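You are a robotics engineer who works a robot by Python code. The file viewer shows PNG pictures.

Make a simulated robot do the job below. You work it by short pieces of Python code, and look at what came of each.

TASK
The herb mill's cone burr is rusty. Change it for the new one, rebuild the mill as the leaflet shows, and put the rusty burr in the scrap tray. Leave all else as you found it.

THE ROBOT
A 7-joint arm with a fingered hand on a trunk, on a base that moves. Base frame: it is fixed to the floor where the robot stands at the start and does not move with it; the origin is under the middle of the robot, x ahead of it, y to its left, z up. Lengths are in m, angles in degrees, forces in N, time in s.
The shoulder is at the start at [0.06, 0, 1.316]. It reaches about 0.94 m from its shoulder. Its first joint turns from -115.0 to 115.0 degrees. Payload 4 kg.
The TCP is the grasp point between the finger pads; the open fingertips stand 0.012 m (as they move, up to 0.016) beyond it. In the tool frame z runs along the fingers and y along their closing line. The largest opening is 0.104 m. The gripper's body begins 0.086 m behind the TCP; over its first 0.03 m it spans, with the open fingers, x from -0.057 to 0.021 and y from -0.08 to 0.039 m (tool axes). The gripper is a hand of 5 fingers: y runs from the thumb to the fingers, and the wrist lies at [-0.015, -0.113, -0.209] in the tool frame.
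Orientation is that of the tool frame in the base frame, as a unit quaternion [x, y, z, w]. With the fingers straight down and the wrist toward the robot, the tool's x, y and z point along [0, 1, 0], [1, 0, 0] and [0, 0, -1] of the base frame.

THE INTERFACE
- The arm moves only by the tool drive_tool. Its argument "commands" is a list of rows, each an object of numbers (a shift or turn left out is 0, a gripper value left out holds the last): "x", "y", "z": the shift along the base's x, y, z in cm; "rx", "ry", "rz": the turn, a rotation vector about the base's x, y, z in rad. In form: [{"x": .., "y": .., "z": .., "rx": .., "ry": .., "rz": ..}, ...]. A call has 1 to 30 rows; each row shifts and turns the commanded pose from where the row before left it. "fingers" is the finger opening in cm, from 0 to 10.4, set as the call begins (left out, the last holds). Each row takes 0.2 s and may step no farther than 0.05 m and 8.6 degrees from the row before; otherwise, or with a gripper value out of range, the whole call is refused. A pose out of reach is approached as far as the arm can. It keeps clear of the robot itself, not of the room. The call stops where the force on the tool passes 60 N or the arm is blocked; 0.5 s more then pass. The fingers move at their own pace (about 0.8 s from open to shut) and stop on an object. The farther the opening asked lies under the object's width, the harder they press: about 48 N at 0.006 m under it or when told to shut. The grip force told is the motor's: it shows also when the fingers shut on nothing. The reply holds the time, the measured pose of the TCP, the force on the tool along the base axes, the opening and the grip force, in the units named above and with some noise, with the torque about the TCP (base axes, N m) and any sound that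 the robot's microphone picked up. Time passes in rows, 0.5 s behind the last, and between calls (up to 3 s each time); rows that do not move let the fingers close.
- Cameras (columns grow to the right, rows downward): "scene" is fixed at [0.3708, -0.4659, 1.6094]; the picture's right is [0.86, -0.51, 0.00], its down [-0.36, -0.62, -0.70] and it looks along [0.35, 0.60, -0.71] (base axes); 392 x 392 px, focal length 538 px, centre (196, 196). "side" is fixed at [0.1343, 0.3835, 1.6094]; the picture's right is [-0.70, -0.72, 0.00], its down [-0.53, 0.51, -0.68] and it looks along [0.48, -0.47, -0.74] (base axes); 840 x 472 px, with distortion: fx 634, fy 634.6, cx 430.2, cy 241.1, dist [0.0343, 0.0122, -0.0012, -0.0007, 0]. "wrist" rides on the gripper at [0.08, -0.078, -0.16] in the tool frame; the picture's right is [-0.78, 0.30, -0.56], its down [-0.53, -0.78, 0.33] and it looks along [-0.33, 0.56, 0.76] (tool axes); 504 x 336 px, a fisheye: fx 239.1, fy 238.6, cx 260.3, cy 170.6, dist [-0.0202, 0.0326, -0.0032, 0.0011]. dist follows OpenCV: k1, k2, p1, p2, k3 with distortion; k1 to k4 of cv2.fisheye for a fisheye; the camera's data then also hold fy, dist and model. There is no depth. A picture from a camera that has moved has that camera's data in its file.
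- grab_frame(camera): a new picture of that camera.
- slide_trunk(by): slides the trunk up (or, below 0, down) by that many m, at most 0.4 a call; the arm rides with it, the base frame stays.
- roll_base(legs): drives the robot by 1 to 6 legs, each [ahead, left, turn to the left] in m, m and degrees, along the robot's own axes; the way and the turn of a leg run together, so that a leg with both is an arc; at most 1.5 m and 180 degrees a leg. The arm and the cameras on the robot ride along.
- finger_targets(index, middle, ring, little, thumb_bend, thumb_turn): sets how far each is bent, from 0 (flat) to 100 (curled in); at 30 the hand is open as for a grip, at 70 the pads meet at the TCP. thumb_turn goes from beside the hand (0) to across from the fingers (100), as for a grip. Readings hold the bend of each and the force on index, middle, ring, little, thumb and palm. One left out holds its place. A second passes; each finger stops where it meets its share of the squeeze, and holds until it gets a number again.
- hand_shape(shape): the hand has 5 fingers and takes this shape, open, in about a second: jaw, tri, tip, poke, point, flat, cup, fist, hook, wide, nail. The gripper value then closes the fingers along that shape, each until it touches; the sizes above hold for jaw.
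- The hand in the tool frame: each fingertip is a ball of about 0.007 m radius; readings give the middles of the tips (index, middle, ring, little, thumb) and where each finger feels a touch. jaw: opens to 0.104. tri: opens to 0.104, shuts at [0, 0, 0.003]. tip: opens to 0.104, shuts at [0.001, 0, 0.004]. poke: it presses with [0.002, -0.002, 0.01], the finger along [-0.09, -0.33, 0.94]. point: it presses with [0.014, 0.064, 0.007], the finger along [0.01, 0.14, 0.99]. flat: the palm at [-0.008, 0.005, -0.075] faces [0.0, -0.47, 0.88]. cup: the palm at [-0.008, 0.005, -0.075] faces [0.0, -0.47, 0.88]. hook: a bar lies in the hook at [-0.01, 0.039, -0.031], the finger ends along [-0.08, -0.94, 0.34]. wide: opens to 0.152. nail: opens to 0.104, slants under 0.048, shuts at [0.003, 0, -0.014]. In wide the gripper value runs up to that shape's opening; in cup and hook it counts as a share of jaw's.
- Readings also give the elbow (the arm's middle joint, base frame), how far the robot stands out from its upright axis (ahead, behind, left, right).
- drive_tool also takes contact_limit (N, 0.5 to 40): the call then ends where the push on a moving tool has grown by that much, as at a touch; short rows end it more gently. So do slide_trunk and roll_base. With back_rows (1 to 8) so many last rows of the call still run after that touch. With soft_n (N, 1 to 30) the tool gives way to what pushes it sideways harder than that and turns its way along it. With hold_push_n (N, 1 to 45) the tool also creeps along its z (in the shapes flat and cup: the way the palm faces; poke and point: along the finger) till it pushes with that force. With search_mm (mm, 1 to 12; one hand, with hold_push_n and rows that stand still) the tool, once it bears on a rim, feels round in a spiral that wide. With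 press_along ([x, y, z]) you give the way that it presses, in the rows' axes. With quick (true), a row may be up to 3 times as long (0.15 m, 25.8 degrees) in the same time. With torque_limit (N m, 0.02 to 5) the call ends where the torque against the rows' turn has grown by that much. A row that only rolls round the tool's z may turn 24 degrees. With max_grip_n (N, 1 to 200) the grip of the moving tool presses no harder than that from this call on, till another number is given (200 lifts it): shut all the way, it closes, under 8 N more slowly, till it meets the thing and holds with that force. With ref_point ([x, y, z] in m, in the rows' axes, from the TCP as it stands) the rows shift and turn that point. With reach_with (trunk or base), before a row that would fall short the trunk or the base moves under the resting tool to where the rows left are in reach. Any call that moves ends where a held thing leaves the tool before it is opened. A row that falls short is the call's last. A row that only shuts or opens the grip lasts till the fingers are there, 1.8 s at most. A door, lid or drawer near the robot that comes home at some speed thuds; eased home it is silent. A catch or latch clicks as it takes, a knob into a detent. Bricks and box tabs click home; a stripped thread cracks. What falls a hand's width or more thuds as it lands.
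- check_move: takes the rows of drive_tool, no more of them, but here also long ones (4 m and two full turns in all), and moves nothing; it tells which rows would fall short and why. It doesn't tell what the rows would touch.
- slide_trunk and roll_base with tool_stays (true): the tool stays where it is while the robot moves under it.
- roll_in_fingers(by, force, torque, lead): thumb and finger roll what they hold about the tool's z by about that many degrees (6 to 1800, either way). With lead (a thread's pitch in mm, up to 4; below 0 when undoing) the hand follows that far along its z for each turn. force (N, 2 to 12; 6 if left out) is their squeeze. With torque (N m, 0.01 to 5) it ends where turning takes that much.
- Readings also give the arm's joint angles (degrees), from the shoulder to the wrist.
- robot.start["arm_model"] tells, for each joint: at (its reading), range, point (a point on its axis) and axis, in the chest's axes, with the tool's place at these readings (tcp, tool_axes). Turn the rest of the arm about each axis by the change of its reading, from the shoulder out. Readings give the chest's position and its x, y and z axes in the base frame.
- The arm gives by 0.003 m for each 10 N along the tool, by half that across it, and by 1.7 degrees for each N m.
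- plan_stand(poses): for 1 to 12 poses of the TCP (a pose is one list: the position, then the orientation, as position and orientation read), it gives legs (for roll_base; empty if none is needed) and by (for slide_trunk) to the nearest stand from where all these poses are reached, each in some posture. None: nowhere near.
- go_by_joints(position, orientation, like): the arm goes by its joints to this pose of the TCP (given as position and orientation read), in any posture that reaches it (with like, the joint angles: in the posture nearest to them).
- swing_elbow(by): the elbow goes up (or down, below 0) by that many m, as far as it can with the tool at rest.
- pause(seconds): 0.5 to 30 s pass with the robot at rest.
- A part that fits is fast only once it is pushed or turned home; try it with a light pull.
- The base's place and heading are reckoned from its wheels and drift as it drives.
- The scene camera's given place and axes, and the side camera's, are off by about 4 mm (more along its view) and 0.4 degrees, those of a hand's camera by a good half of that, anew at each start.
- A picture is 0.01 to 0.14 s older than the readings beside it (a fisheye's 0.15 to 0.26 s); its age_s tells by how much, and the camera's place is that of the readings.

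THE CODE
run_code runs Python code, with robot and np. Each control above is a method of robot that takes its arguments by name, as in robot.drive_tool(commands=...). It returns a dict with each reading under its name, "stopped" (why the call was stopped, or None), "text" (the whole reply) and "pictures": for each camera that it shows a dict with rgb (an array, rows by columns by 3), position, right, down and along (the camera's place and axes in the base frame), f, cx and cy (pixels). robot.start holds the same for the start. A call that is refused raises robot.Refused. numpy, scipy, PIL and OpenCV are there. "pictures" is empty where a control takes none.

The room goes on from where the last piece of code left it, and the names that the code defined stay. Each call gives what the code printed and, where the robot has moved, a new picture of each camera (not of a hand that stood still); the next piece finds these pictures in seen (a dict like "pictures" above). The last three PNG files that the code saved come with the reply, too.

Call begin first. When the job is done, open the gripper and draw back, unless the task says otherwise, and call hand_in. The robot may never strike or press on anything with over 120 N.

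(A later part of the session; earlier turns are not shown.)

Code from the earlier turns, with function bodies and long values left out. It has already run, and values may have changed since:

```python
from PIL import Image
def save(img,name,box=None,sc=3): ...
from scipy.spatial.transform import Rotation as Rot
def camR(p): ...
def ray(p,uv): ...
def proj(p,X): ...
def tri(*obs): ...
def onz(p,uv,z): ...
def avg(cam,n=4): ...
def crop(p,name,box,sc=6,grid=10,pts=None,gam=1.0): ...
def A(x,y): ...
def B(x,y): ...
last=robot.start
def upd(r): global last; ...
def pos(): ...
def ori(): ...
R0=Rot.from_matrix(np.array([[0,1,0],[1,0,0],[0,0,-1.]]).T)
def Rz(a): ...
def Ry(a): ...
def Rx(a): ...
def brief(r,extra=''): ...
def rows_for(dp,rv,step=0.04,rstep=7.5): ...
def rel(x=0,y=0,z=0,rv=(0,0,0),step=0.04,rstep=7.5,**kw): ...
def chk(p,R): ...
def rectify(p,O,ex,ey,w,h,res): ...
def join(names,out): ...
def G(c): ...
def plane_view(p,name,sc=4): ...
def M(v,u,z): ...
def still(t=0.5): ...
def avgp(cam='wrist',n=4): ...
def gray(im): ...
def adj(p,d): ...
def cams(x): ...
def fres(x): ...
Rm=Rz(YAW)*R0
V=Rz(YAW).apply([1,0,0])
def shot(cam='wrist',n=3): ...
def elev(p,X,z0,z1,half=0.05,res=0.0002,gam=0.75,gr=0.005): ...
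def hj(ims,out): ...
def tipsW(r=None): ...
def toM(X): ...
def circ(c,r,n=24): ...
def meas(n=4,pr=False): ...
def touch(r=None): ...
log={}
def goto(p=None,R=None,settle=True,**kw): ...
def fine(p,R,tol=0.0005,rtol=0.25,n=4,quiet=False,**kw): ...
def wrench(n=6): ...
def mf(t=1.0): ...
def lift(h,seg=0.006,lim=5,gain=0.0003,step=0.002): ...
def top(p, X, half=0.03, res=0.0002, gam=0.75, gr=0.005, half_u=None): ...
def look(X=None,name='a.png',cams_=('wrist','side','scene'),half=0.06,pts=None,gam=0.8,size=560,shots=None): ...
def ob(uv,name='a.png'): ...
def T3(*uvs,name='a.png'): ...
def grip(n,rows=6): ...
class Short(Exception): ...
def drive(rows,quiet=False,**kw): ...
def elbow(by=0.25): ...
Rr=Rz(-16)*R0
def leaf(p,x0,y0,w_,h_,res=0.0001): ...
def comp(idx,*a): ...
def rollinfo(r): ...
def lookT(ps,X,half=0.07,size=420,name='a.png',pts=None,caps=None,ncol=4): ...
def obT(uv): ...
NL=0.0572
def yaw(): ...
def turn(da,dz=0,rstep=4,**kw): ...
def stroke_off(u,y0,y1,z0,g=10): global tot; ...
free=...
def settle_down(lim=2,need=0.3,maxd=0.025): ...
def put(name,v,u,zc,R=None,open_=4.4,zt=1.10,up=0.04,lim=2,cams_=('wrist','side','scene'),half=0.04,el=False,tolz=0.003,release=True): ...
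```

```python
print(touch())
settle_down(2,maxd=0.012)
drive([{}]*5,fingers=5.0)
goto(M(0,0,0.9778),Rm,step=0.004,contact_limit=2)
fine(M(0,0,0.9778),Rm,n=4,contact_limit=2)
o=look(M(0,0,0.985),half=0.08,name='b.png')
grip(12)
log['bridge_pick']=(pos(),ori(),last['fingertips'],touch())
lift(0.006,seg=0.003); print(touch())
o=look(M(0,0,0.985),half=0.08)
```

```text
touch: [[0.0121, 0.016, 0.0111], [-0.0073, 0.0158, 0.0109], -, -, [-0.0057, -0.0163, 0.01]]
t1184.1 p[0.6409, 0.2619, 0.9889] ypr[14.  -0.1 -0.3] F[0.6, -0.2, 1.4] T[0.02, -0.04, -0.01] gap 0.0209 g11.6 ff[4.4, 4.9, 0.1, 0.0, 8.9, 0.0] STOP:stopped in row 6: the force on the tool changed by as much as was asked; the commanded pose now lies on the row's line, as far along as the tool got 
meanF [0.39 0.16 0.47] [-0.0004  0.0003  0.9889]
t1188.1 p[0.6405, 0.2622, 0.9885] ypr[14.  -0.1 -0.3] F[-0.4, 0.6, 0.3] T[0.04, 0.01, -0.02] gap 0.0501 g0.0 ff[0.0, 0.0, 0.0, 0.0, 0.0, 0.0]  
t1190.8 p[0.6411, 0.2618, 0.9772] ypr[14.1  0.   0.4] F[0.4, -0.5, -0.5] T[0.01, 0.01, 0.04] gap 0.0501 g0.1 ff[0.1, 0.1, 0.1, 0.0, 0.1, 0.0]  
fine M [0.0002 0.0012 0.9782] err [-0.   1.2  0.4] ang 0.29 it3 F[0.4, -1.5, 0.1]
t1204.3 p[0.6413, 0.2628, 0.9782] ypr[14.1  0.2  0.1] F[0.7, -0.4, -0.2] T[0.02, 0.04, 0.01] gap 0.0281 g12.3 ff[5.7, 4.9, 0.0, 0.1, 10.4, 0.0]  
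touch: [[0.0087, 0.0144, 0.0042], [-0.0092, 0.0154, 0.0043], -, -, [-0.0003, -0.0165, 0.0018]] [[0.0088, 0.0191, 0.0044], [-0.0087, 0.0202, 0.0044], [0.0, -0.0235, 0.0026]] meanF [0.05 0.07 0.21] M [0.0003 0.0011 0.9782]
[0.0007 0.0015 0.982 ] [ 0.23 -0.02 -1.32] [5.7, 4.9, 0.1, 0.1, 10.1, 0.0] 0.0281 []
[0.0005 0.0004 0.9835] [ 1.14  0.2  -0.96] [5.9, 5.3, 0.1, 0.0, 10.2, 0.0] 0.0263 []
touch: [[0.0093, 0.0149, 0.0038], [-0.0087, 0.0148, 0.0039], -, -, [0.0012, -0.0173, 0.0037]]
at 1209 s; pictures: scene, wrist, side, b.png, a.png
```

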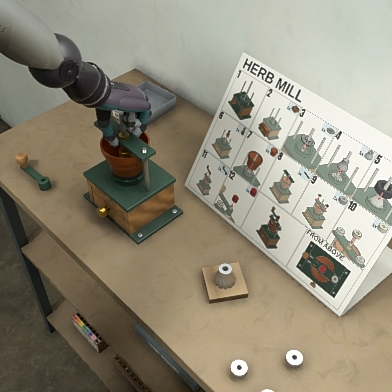

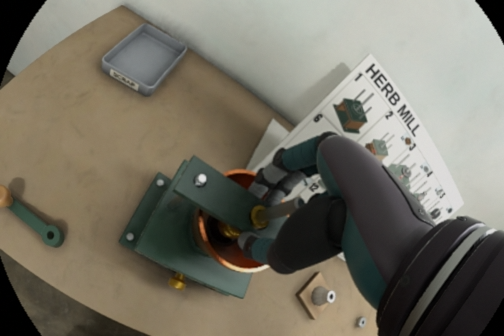

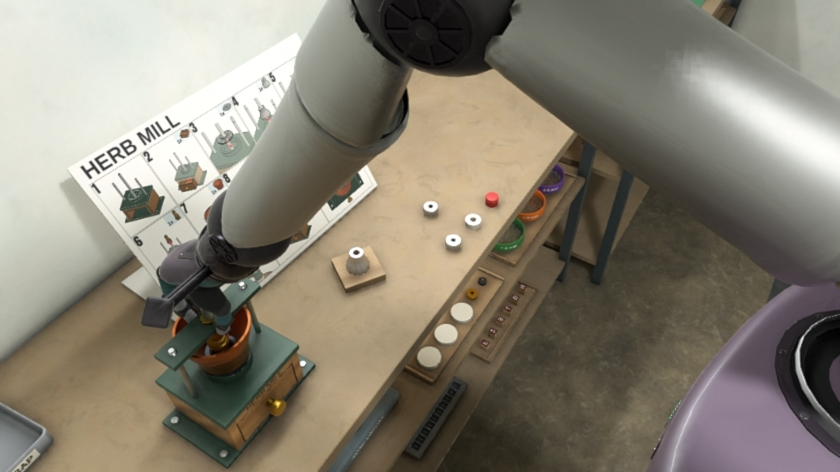

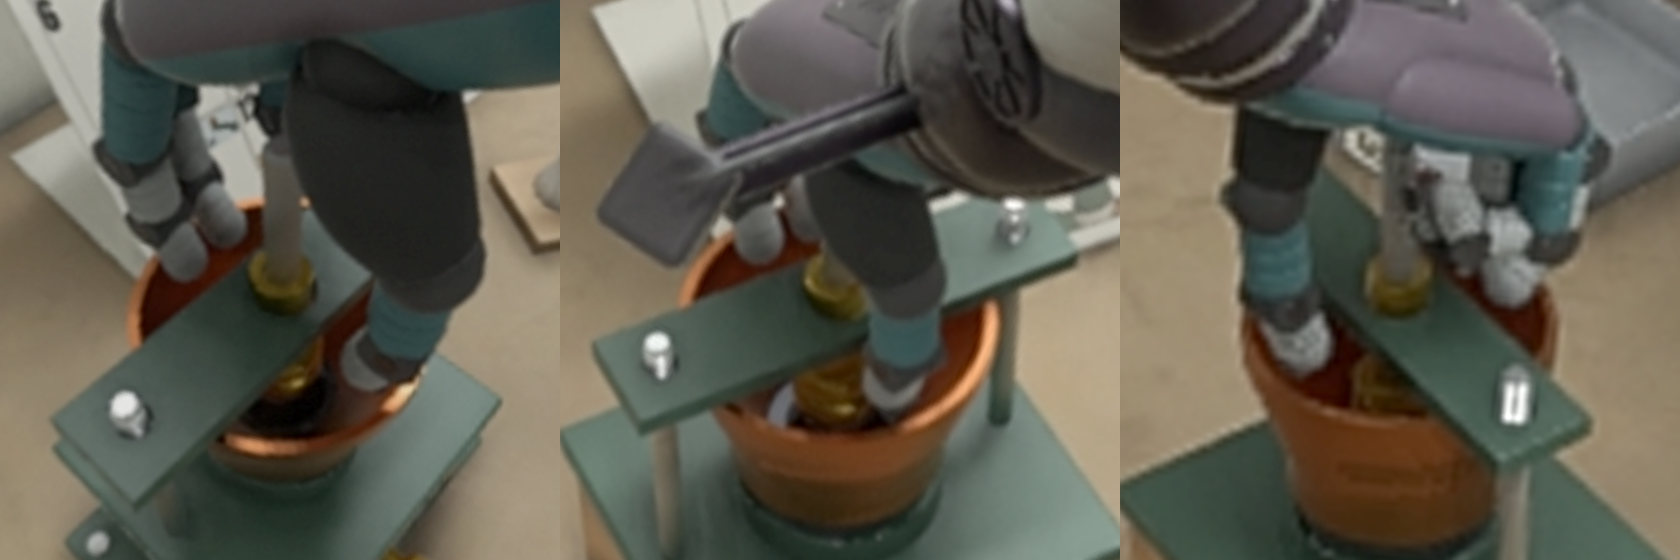

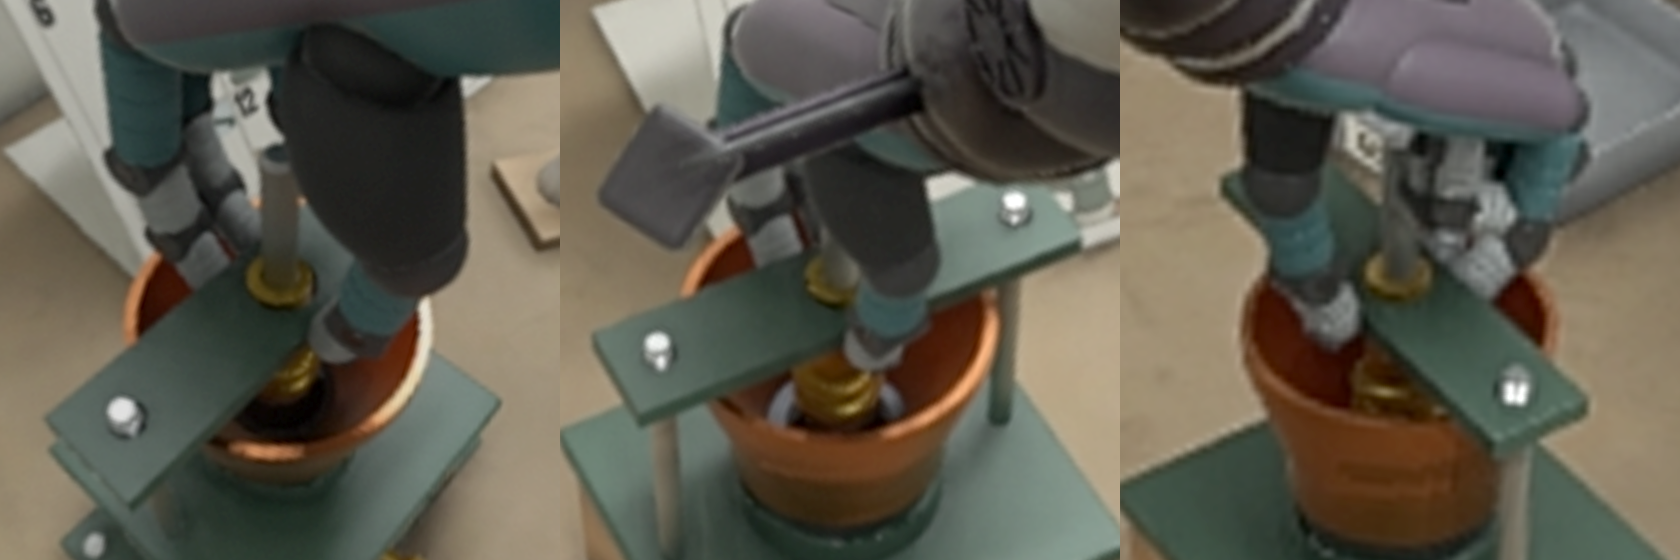

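```python
ok=lift(0.02,seg=0.005); print(touch())
if ok: ok=lift(0.05,seg=0.0125,step=0.003); print(touch())
still(1)
o=look(pos()-[0,0,0.01],half=0.085)
log['bridge_hold']=(pos(),ori(),last['fingertips'],touch(),o); print(wrench(8))
```

```text
[0.0021 0.0004 0.9878] [ 0.06  0.1  -1.03] [5.9, 4.7, 0.0, 0.1, 10.5, 0.1] 0.0276 []
[-0.0006 -0.0001  0.9935] [ 0.06  0.03 -0.85] [5.9, 4.7, 0.0, 0.0, 10.5, 0.0] 0.0276 []
[0.     0.0012 0.9985] [-0.22  0.08 -0.87] [5.8, 4.8, 0.0, 0.0, 10.6, 0.0] 0.0276 []
[ 0.0008 -0.0001  1.0034] [ 0.08 -0.15 -0.64] [5.8, 4.5, 0.0, 0.1, 10.3, 0.0] 0.0276 []
touch: [[0.0093, 0.0151, 0.0045], [-0.0078, 0.0145, 0.0035], -, -, [0.0006, -0.0172, 0.0034]]
[ 0.0014 -0.0004  1.017 ] [ 0.12  0.1  -0.81] [5.7, 4.5, 0.1, 0.0, 10.2, 0.0] 0.0276 []
[ 0.     -0.0004  1.0285] [-0.31  0.1  -1.13] [5.5, 5.1, 0.0, 0.0, 10.5, 0.0] 0.0277 []
[-0.0004  0.0011  1.0403] [-0.06 -0.14 -0.77] [5.6, 4.3, 0.0, 0.0, 9.8, 0.0] 0.0261 []
[ 0.0001 -0.0004  1.0519] [ 0.09  0.29 -0.86] [6.2, 4.4, 0.1, 0.0, 10.6, 0.0] 0.0268 []
[0.0009 0.0003 1.0537] [-0.16 -0.11 -0.82] [6.2, 4.4, 0.1, 0.0, 10.6, 0.1] 0.0268 []
touch: [[0.0085, 0.0147, 0.0046], [-0.0099, 0.014, 0.004], -, -, [0.0005, -0.0184, 0.0027]]
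(array([ 0.15  ,  0.1875, -1.1625]), array([0.0013, 0.0163, 0.0013]))
at 1236 s; pictures: scene, wrist, side, a.png
```

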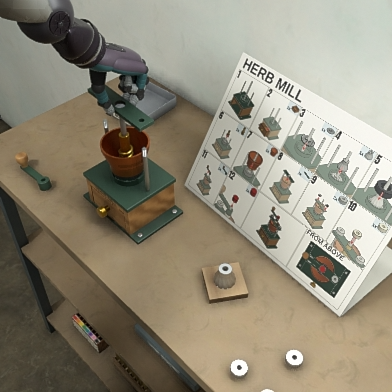

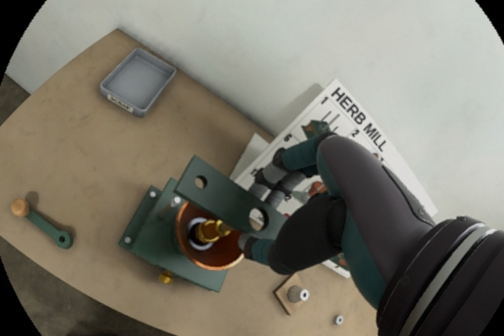

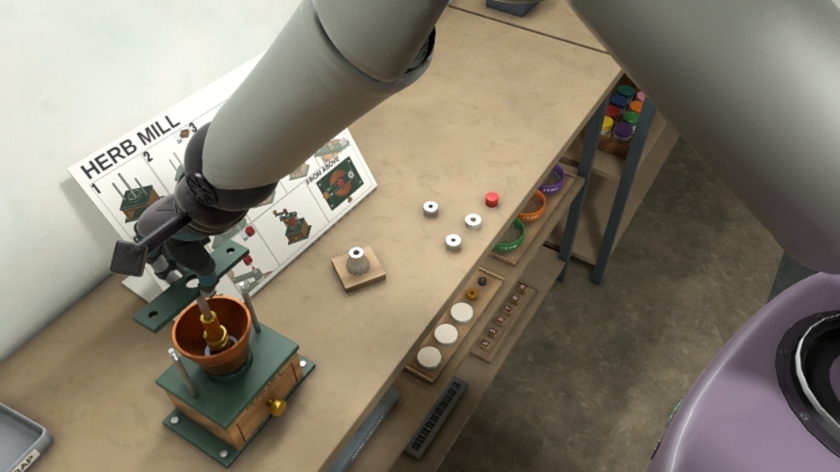

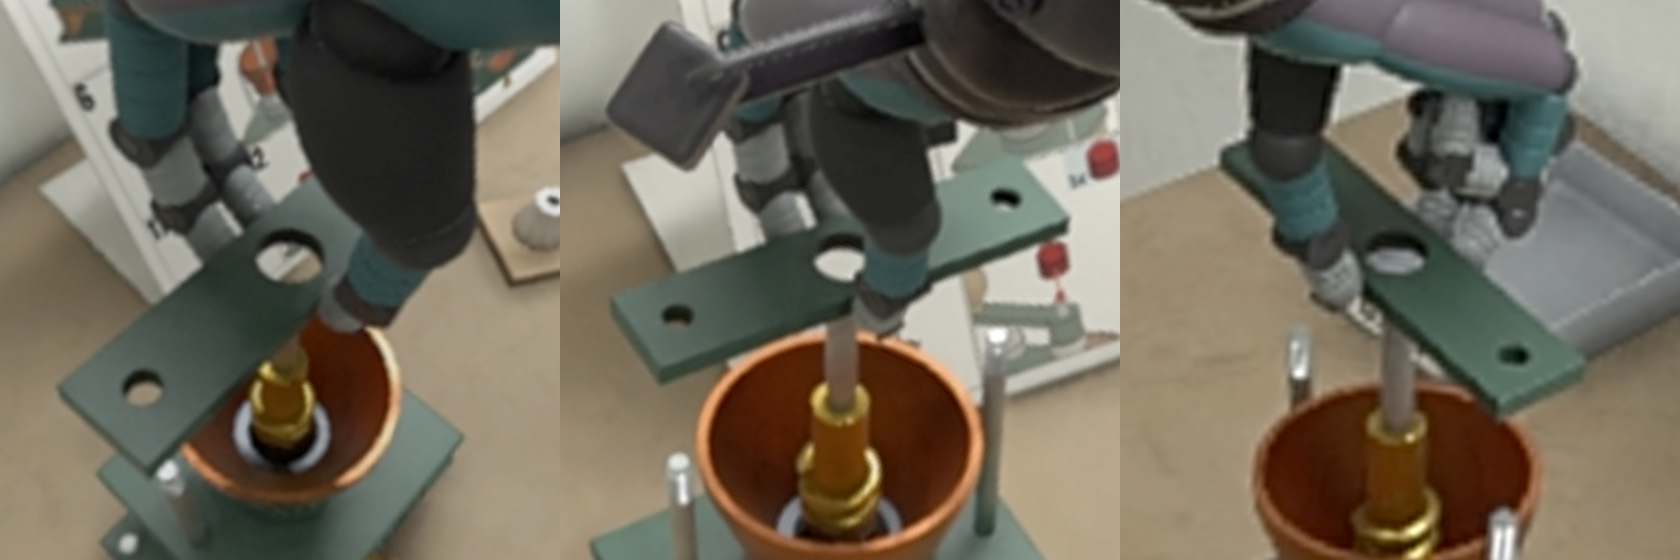

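```python
T3((143,387),(677,316)); T3((1005,198),(1514,355)); T3((288,256),(1396,252))
rel(z=0.03,step=0.01,quiet=True)
Rb=Rz(14-2.4)*R0
goto(M(-0.113,-0.4645,1.08),Rb,step=0.025,quiet=True); print(last['joint angles'])
goto(M(-0.113,-0.4645,0.85),Rb,step=0.02,quiet=True)
fine(M(-0.112,-0.4645,0.838),Rb,n=3); print(last['joint angles'],touch())
o=look(pos()-[0,0,0.015],half=0.09)
```

```text
M [-0.0024  0.0549  1.0587] W [0.6257 0.3143 1.0587] tool [ 0.0547 -0.0032 -0.0049] [0.0005, 0.0005]
M [ 0.0016 -0.0576  1.0514] W [0.6567 0.2062 1.0514] tool [-0.0578  0.0005  0.0022] [0.0001, 0.0001]
M [-0.0011 -0.0013  1.0562] W [0.6405 0.2602 1.0562] tool [-0.0015 -0.0021 -0.0025] [0.0004, 0.0004]
[50.6, 56.3, 34.3, 83.0, -3.1, 18.3, -45.5]
fine M [-0.1114 -0.465   0.8367] err [ 0.7 -0.3 -1.3] ang 0.30 it2 F[0.2, 0.5, -0.6]
[48.9, 90.1, 35.2, 65.1, -10.6, 7.5, -56.1] touch: [[0.0097, 0.015, 0.0034], [-0.0093, 0.0145, 0.0042], -, -, [0.0012, -0.0166, 0.0031]]
at 1255 s; pictures: scene, wrist, side, a.png
```

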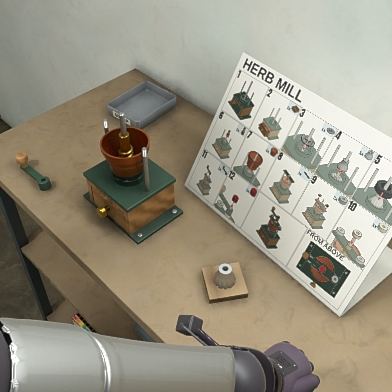

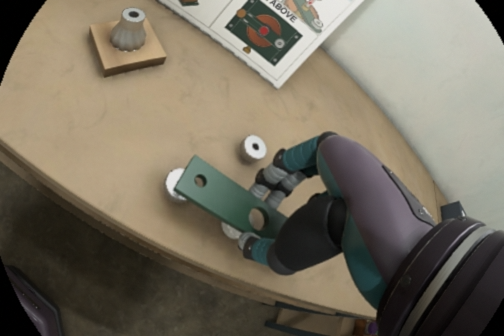

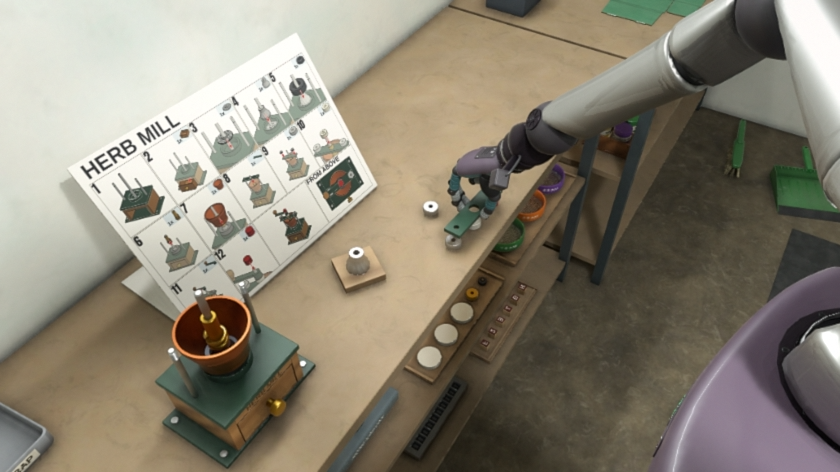

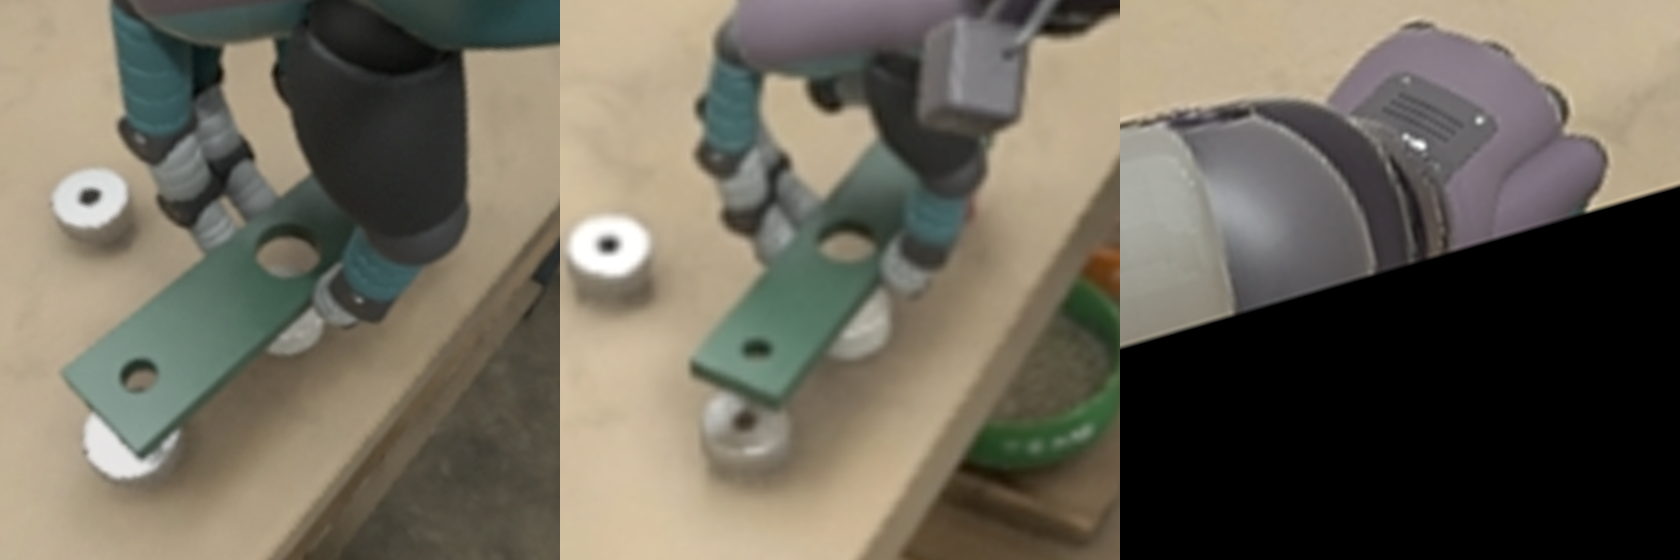

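```python
T3((140,375),(757,348)); T3((287,250),(848,243)); T3((744,421),(131,433))
Rb2=Rot.from_rotvec(V*np.radians(-4.4))*Rb
fine(M(-0.112,-0.4635,0.834),Rb2,n=3)
ok=settle_down(1.5,need=0.0,maxd=0.016); print(wrench(6))
o=look(pos()-[0,0,0.005],half=0.09,cams_=('wrist','side'))
```

```text
M [-0.1112 -0.4091  0.8418] W [ 0.6324 -0.1621  0.8418] tool [ 0.0558 -0.0018 -0.005 ] [0.0003, 0.0003]
M [-0.1133 -0.4664  0.8381] W [ 0.6442 -0.2182  0.8381] tool [-0.0015 -0.0018 -0.0014] [0.0003, 0.0003]
M [-0.1112 -0.3997  0.8178] W [ 0.6301 -0.153   0.8178] tool [ 0.0652 -0.0021  0.019 ] [0.0004, 0.0004]
fine M [-0.1088 -0.4646  0.8348] err [ 3.4 -0.3  0.8] ang 0.24 it2 F[0.1, -0.2, -0.9]
t1265.3 p[0.6474, -0.214, 0.825] ypr[11.5 -0.  -4.6] F[0.8, -0.1, -0.9] T[0.0, 0.0, 0.0] gap 0.0266 g11.1 ff[5.9, 4.6, 0.2, 0.0, 10.6, 0.1] STOP:stopped in row 10: the force on the tool changed by as much as was asked; the commanded pose now lies on the row's line, as far along as the tool got 
meanF [-0.06 -0.01 -0.62] [-0.1085 -0.4643  0.8239]
  meanF [-0.13 -0.14 -0.68] [-0.108  -0.4645  0.8247]
  meanF [-0.12 -0.04 -0.61] [-0.1074 -0.4639  0.8236]
  meanF [ 0.71 -0.15  2.33] [-0.1078 -0.464   0.8231]
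(array([0.55  , 0.1833, 2.45  ]), array([0.01  , 0.0117, 0.0183]))
at 1276 s; pictures: scene, wrist, side, a.png
```

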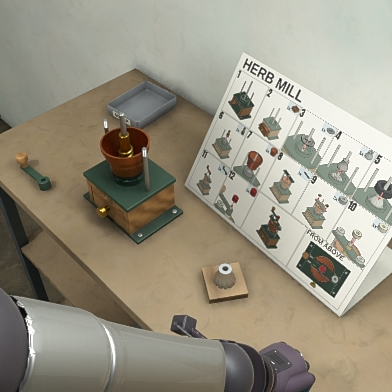

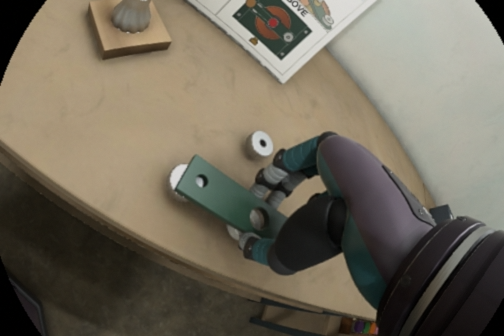

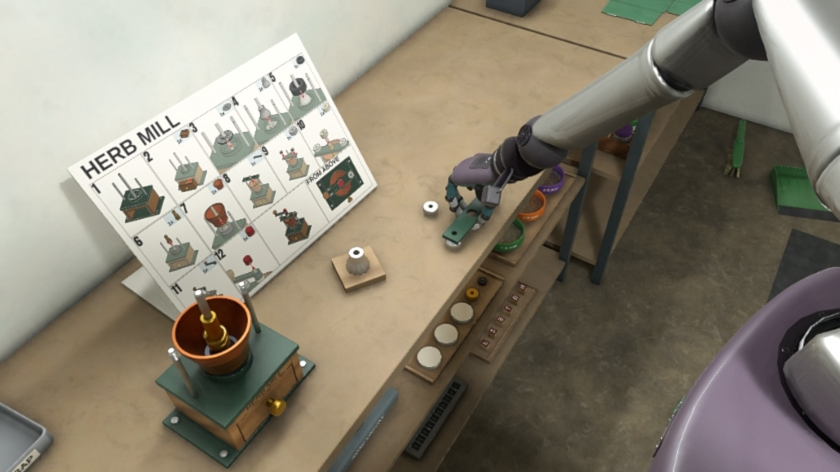

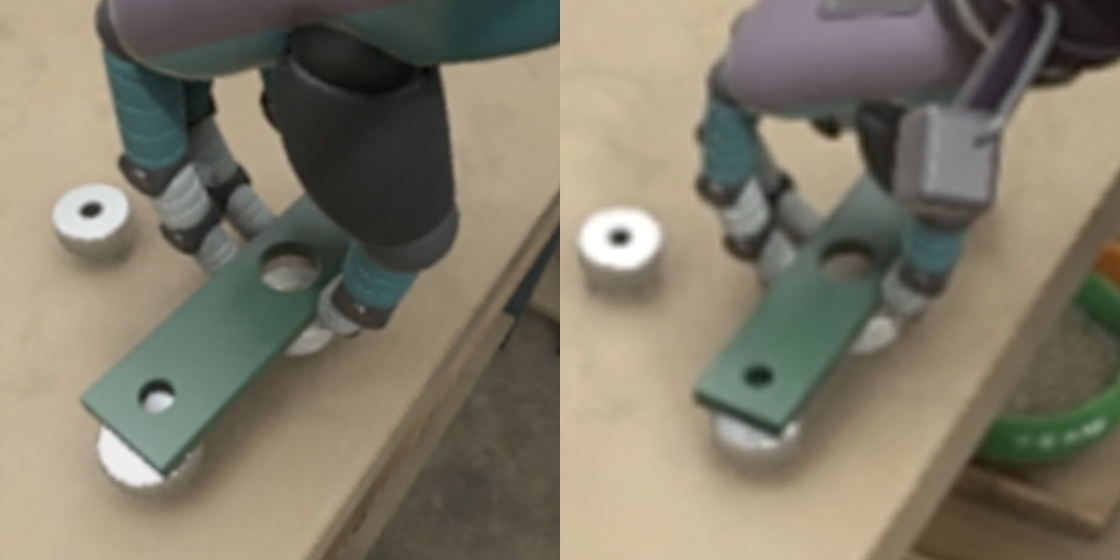

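```python
T3((156,395),(758,376)); T3((289,266),(848,260)); print(touch(),last['finger forces'],toM(tipsW()))
```

```text
M [-0.1079 -0.4079  0.8257] W [ 0.6352 -0.1602  0.8257] tool [ 0.0554 -0.0025 -0.0071] [0.0003, 0.0003]
M [-0.1113 -0.4634  0.8287] W [ 0.6454 -0.2148  0.8287] tool [-0.0002 -0.0034 -0.0056] [0.0004, 0.0004]
touch: [[0.0089, 0.0151, 0.0039], [-0.0091, 0.0148, 0.0041], -, -, [0.0002, -0.0163, 0.0034]] [6.0, 5.4, 0.1, 0.0, 10.6, 0.1] [[-0.0885 -0.4556  0.8186]
 [-0.09   -0.4737  0.8199]
 [-0.1126 -0.4831  0.8901]
 [-0.1156 -0.4945  0.8965]
 [-0.1305 -0.463   0.8206]]
at 1276 s; pictures: none, as the robot has not moved
```

```python
rel(z=0.0006,quiet=True); print(mf())
log['bridge_put']=(pos(),ori(),last['fingertips'],touch())
drive([{}]*5,fingers=4.8)
rel(z=0.05,step=0.008); still(1.5)
o=look(log['bridge_put'][0],half=0.09,cams_=('wrist','side'),name='b.png')
rel(z=0.1,quiet=True)
goto(M(-0.06,-0.15,1.08),Rm,quiet=True)
goto(M(0.02,-0.15,1.0),Rz(25)*Ry(-10)*R0,quiet=True); still(1.5)
w2=shot('wrist',4); s2=shot('scene',4); d2=shot('side',4)
hj([elev(p,M(0,0,0),0.86,1.04,0.055) for p in (w2,s2,d2)],'a.png')
for p in (w2,s2,d2): d=M(0,0,0.93)-p['position']; print(np.degrees(np.arctan2(-d[2],np.hypot(*d[:2]))))
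```

```text
[0.3  0.43 0.7 ]
t1279.3 p[0.6471, -0.214, 0.8243] ypr[11.5 -0.  -4.6] F[-1.0, 0.0, 0.3] T[-0.02, -0.02, -0.01] gap 0.0483 g0.1 ff[0.1, 0.1, 0.0, 0.1, 0.0, 0.0]  
t1281.1 p[0.6463, -0.2154, 0.8725] ypr[11.5 -0.3 -4.7] F[-1.3, 0.9, -0.4] T[-0.02, 0.01, 0.02] gap 0.0483 g0.1 ff[0.0, 0.0, 0.0, 0.0, 0.0, 0.0]  
58.76546494302533
41.241369359423565
52.471694395960085
at 1293 s; pictures: scene, wrist, side, b.png, a.png
```

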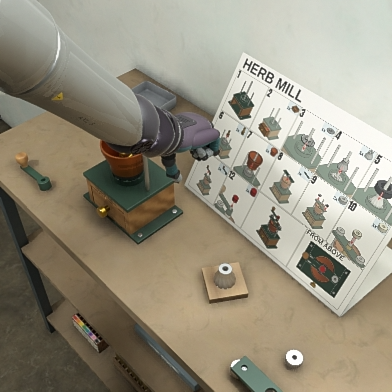

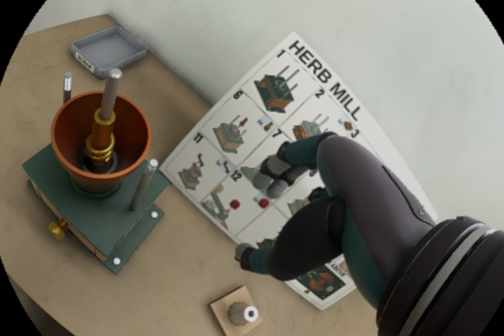

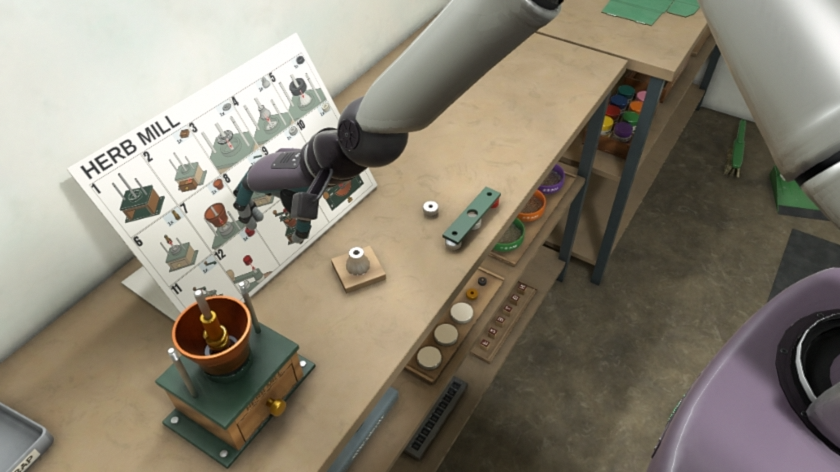

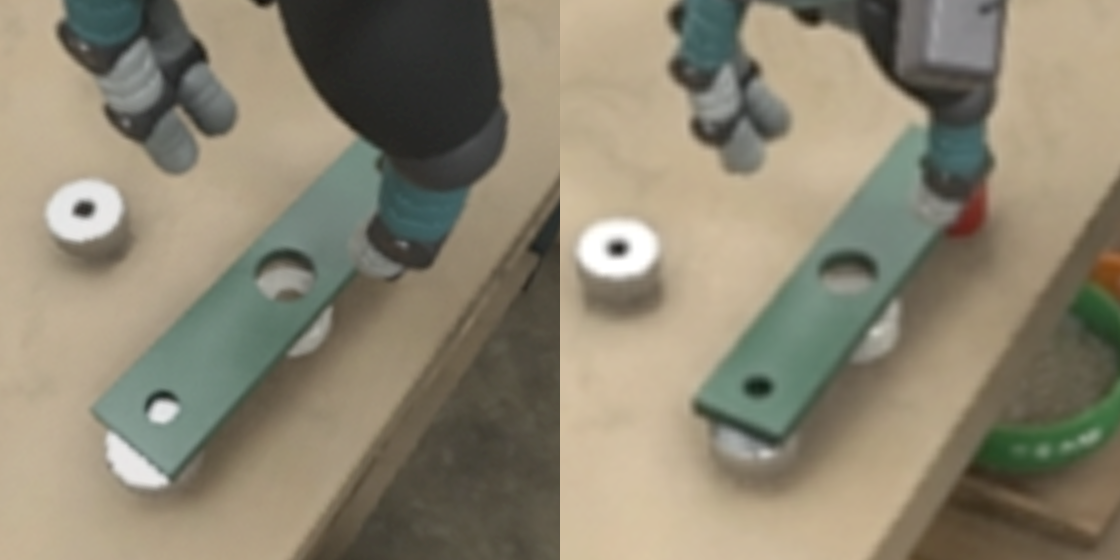

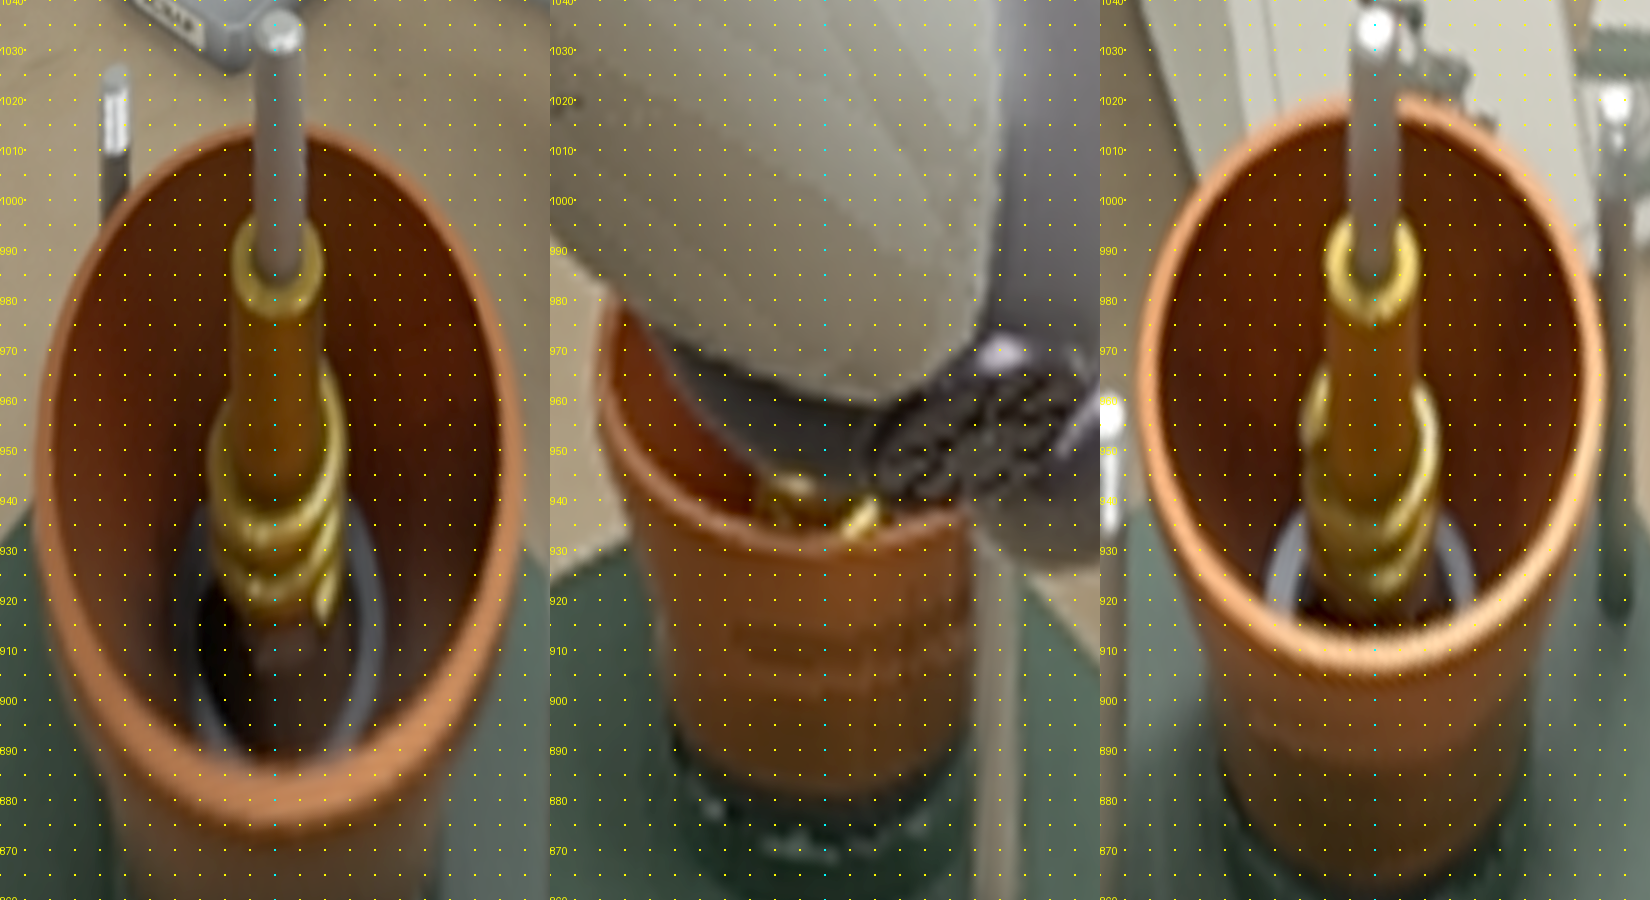

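```python
goto(M(-0.02,-0.15,1.08),Rm,quiet=True)
goto(M(0,0,1.07),Rm,fingers=10.4,quiet=True)
fine(M(0,0,1.01),Rm,n=3,contact_limit=2)
o=look(M(0,0,0.95),half=0.07,pts=np.vstack([circ(M(0,0,0.969),0.046,36),circ(M(0,0,0.906),0.030,24),tipsW()]))
print(last['fingertips'])
```

```text
fine M [-0.0004 -0.0008  1.0098] err [-0.1 -0.9 -0.2] ang 0.17 it2 F[0.1, -0.6, 0.2]
[[0.0091, 0.0567, 0.0027], [-0.0084, 0.0582, 0.0038], [-0.025, -0.0075, -0.0561], [-0.0364, -0.0096, -0.0614], [-0.0006, -0.0599, 0.0013]]
at 1315 s; pictures: scene, wrist, side, a.png
```

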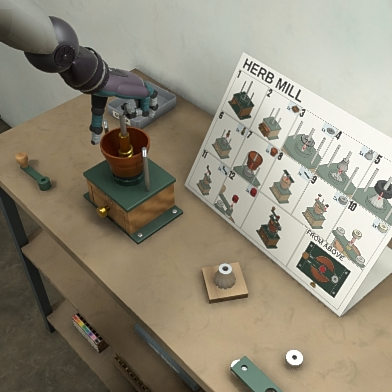

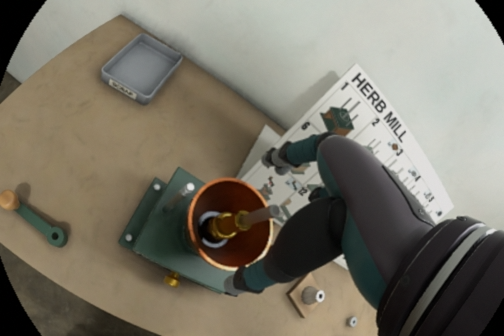

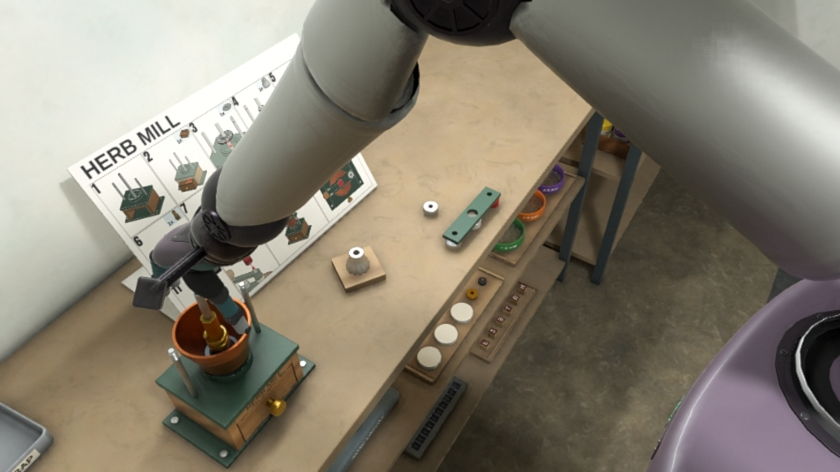

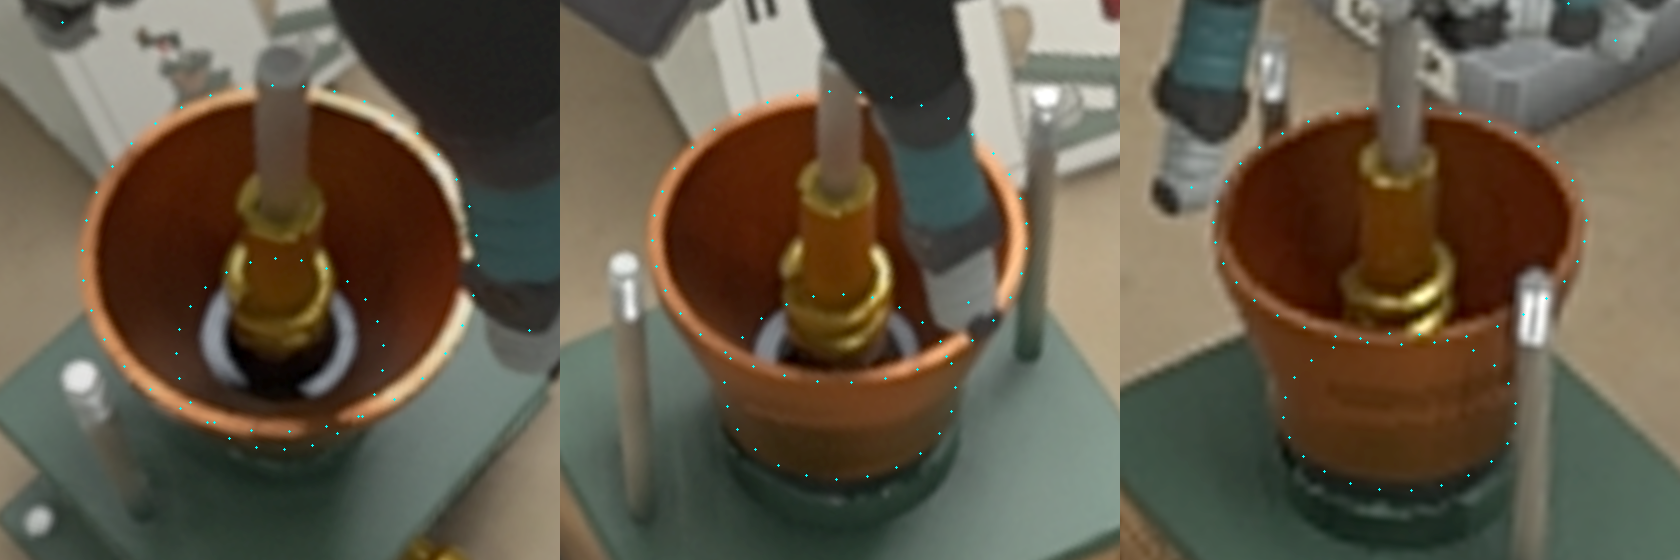

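```python
goto(M(0.0005,0,0.965),Rm,step=0.004,contact_limit=2)
fine(M(0.0005,0,0.965),Rm,n=3,contact_limit=2); print(last['finger forces'])
grip(10)
log['hopper_pick']=(pos(),ori(),last['fingertips'],touch())
ok=lift(0.008,seg=0.002,step=0.001); print(touch())
o=look(M(0,0,0.95),half=0.07)
```

```text
t1322.0 p[0.6423, 0.2601, 0.9644] ypr[14.1 -0.1 -0.2] F[-0.2, -0.1, -0.4] T[0.0, 0.01, -0.03] gap 0.0972 g0.0 ff[0.0, 0.0, 0.1, 0.1, 0.1, 0.1]  
fine M [-0.0005  0.001   0.9654] err [-1.2  0.7  0.4] ang 0.62 it2 F[-0.6, -0.3, 0.6]
[0.0, 0.1, 0.0, 0.0, 0.0, 0.0]
t1334.7 p[0.6406, 0.2626, 0.9654] ypr[14.4 -0.5 -0.1] F[0.6, 0.6, 0.3] T[0.02, 0.03, 0.01] gap 0.0898 g9.6 ff[4.3, 4.6, 0.0, 0.0, 8.1, 0.1]  
touch: [[0.0081, 0.045, 0.0025], [-0.0069, 0.0438, 0.0042], -, -, [0.0007, -0.0452, -0.0035]] [[0.0086, 0.0499, 0.005], [-0.0091, 0.049, 0.0038], [-0.0002, -0.051, 0.0045]] meanF [0.28 0.17 0.25] M [-0.0004  0.001   0.9654]
[0.0002 0.001  0.9677] [ 0.06  0.11 -1.4 ] [4.0, 4.5, 0.0, 0.0, 8.0, 0.1] 0.0898 []
[-0.0011  0.0011  0.9688] [ 0.05  0.15 -1.31] [4.0, 4.4, 0.1, 0.1, 8.0, 0.0] 0.0898 []
[-0.0004  0.0006  0.9711] [-0.12  0.12 -1.36] [3.6, 4.3, 0.0, 0.0, 7.6, 0.0] 0.0878 []
[-0.0002  0.0007  0.9731] [ 0.18 -0.11 -1.15] [3.6, 4.3, 0.1, 0.0, 7.7, 0.0] 0.0878 []
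touch: [[0.0081, 0.0441, 0.0014], [-0.0068, 0.0444, 0.004], -, -, [0.0011, -0.0461, -0.0021]]
at 1343 s; pictures: scene, wrist, side, a.png
```

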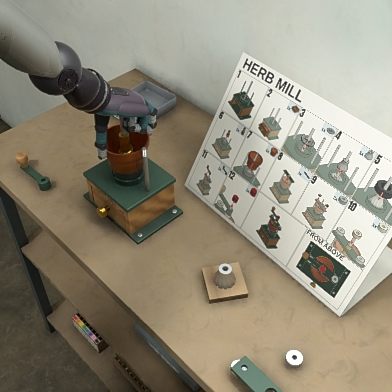

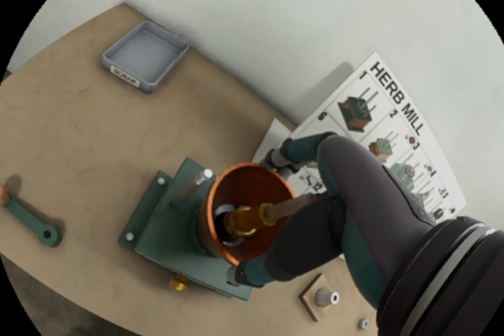

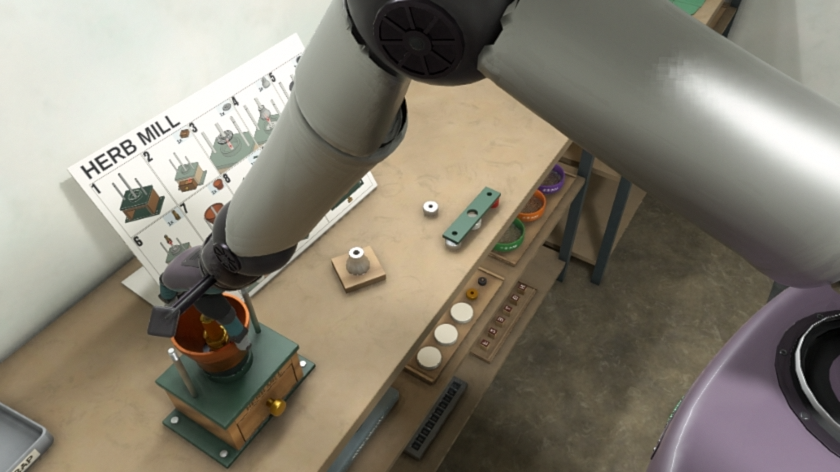

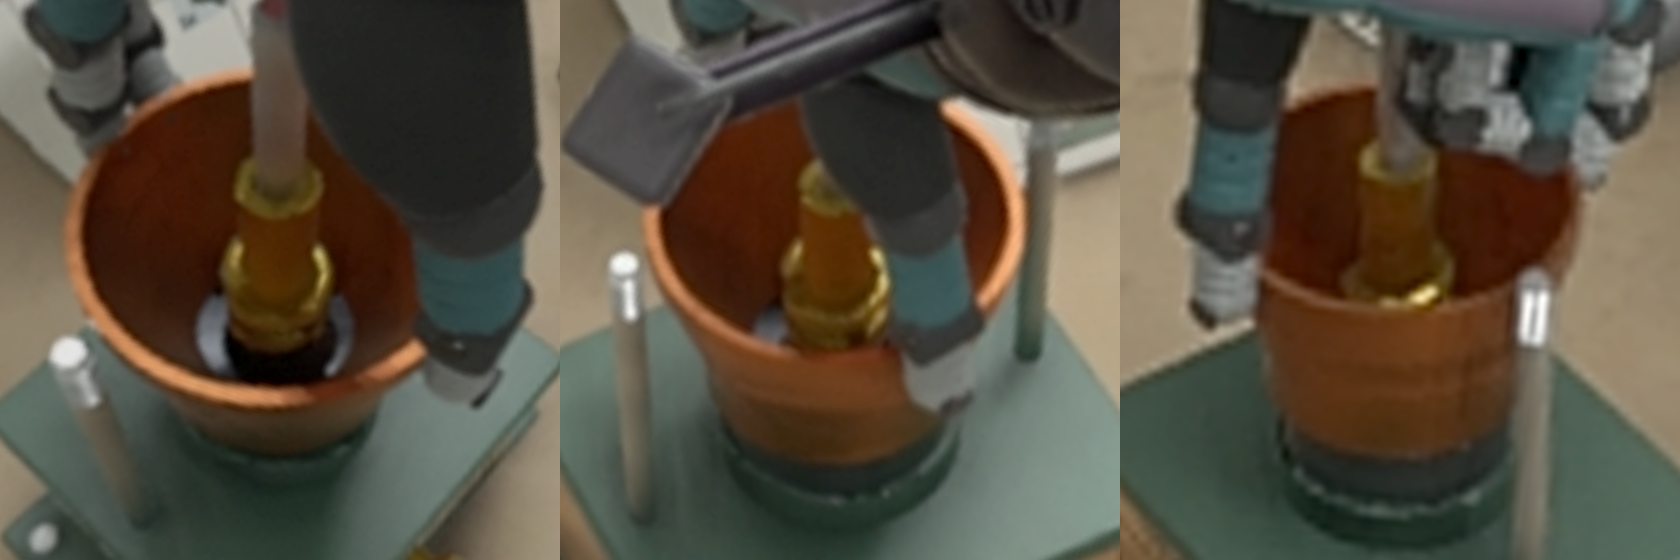

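```python
ok=lift(0.14,seg=0.02,step=0.004,lim=3); print(touch())
still(1); o=look(pos()-[0,0,0.03],half=0.08)
log['hopper_hold']=(pos(),ori(),last['fingertips'],touch(),o)
if ok: print(put('hopper',0.03,0.19,0.8595,R=Rm,zt=1.12,open_=10.4,cams_=('wrist','scene'),half=0.08,tolz=0.004))
```

```text
[ 0.0009 -0.0002  0.9951] [-0.12 -0.06 -1.43] [3.6, 4.3, 0.0, 0.0, 7.6, 0.1] 0.0878 []
[-0.0008  0.0003  1.014 ] [-0.21 -0.14 -1.16] [3.8, 4.4, 0.1, 0.0, 7.6, 0.0] 0.0893 []
[-0.0011  0.0018  1.0333] [ 0.32  0.14 -1.29] [3.9, 4.2, 0.0, 0.1, 7.6, 0.0] 0.0901 []
[0.0002 0.0031 1.0551] [ 0.02 -0.07 -1.16] [3.7, 4.0, 0.1, 0.0, 7.4, 0.0] 0.088 []
[0.0003 0.0009 1.0738] [-0.03 -0.03 -1.57] [3.9, 4.1, 0.0, 0.0, 7.4, 0.1] 0.088 []
[-0.0013  0.0002  1.0944] [ 0.18  0.15 -1.06] [3.8, 4.1, 0.0, 0.0, 7.4, 0.1] 0.088 []
[-0.0005  0.0004  1.1137] [-0.21 -0.09 -1.4 ] [3.4, 4.1, 0.0, 0.1, 7.3, 0.0] 0.0893 []
touch: [[0.0066, 0.0437, 0.0022], [-0.008, 0.0429, 0.0048], -, -, [0.0013, -0.0458, -0.0024]]
touch: [[0.0078, 0.0443, 0.0022], [-0.007, 0.0444, 0.0043], -, -, [0.0021, -0.0461, -0.0021]] [-56.0, 92.0, -35.1, 45.0, 23.1, 17.4, 31.5]
t1376.7 p[0.6274, 0.4554, 0.8554] ypr[13.8  0.4  0.5] F[0.4, -0.7, -0.3] T[0.02, -0.09, -0.01] gap 0.0906 g9.6 ff[4.1, 4.3, 0.1, 0.0, 7.3, 0.0] STOP:stopped in row 12: the force on the tool changed by as much as was asked; the commanded pose now lies on the row's line, as far along as the tool got 
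meanF [ 0.34  0.23 -0.16] [0.0324 0.1906 0.8545]
  meanF [-0.75 -0.66  1.36] [0.0329 0.1913 0.8557]
True
at 1385 s; pictures: scene, wrist, side, a.png, b.png
```

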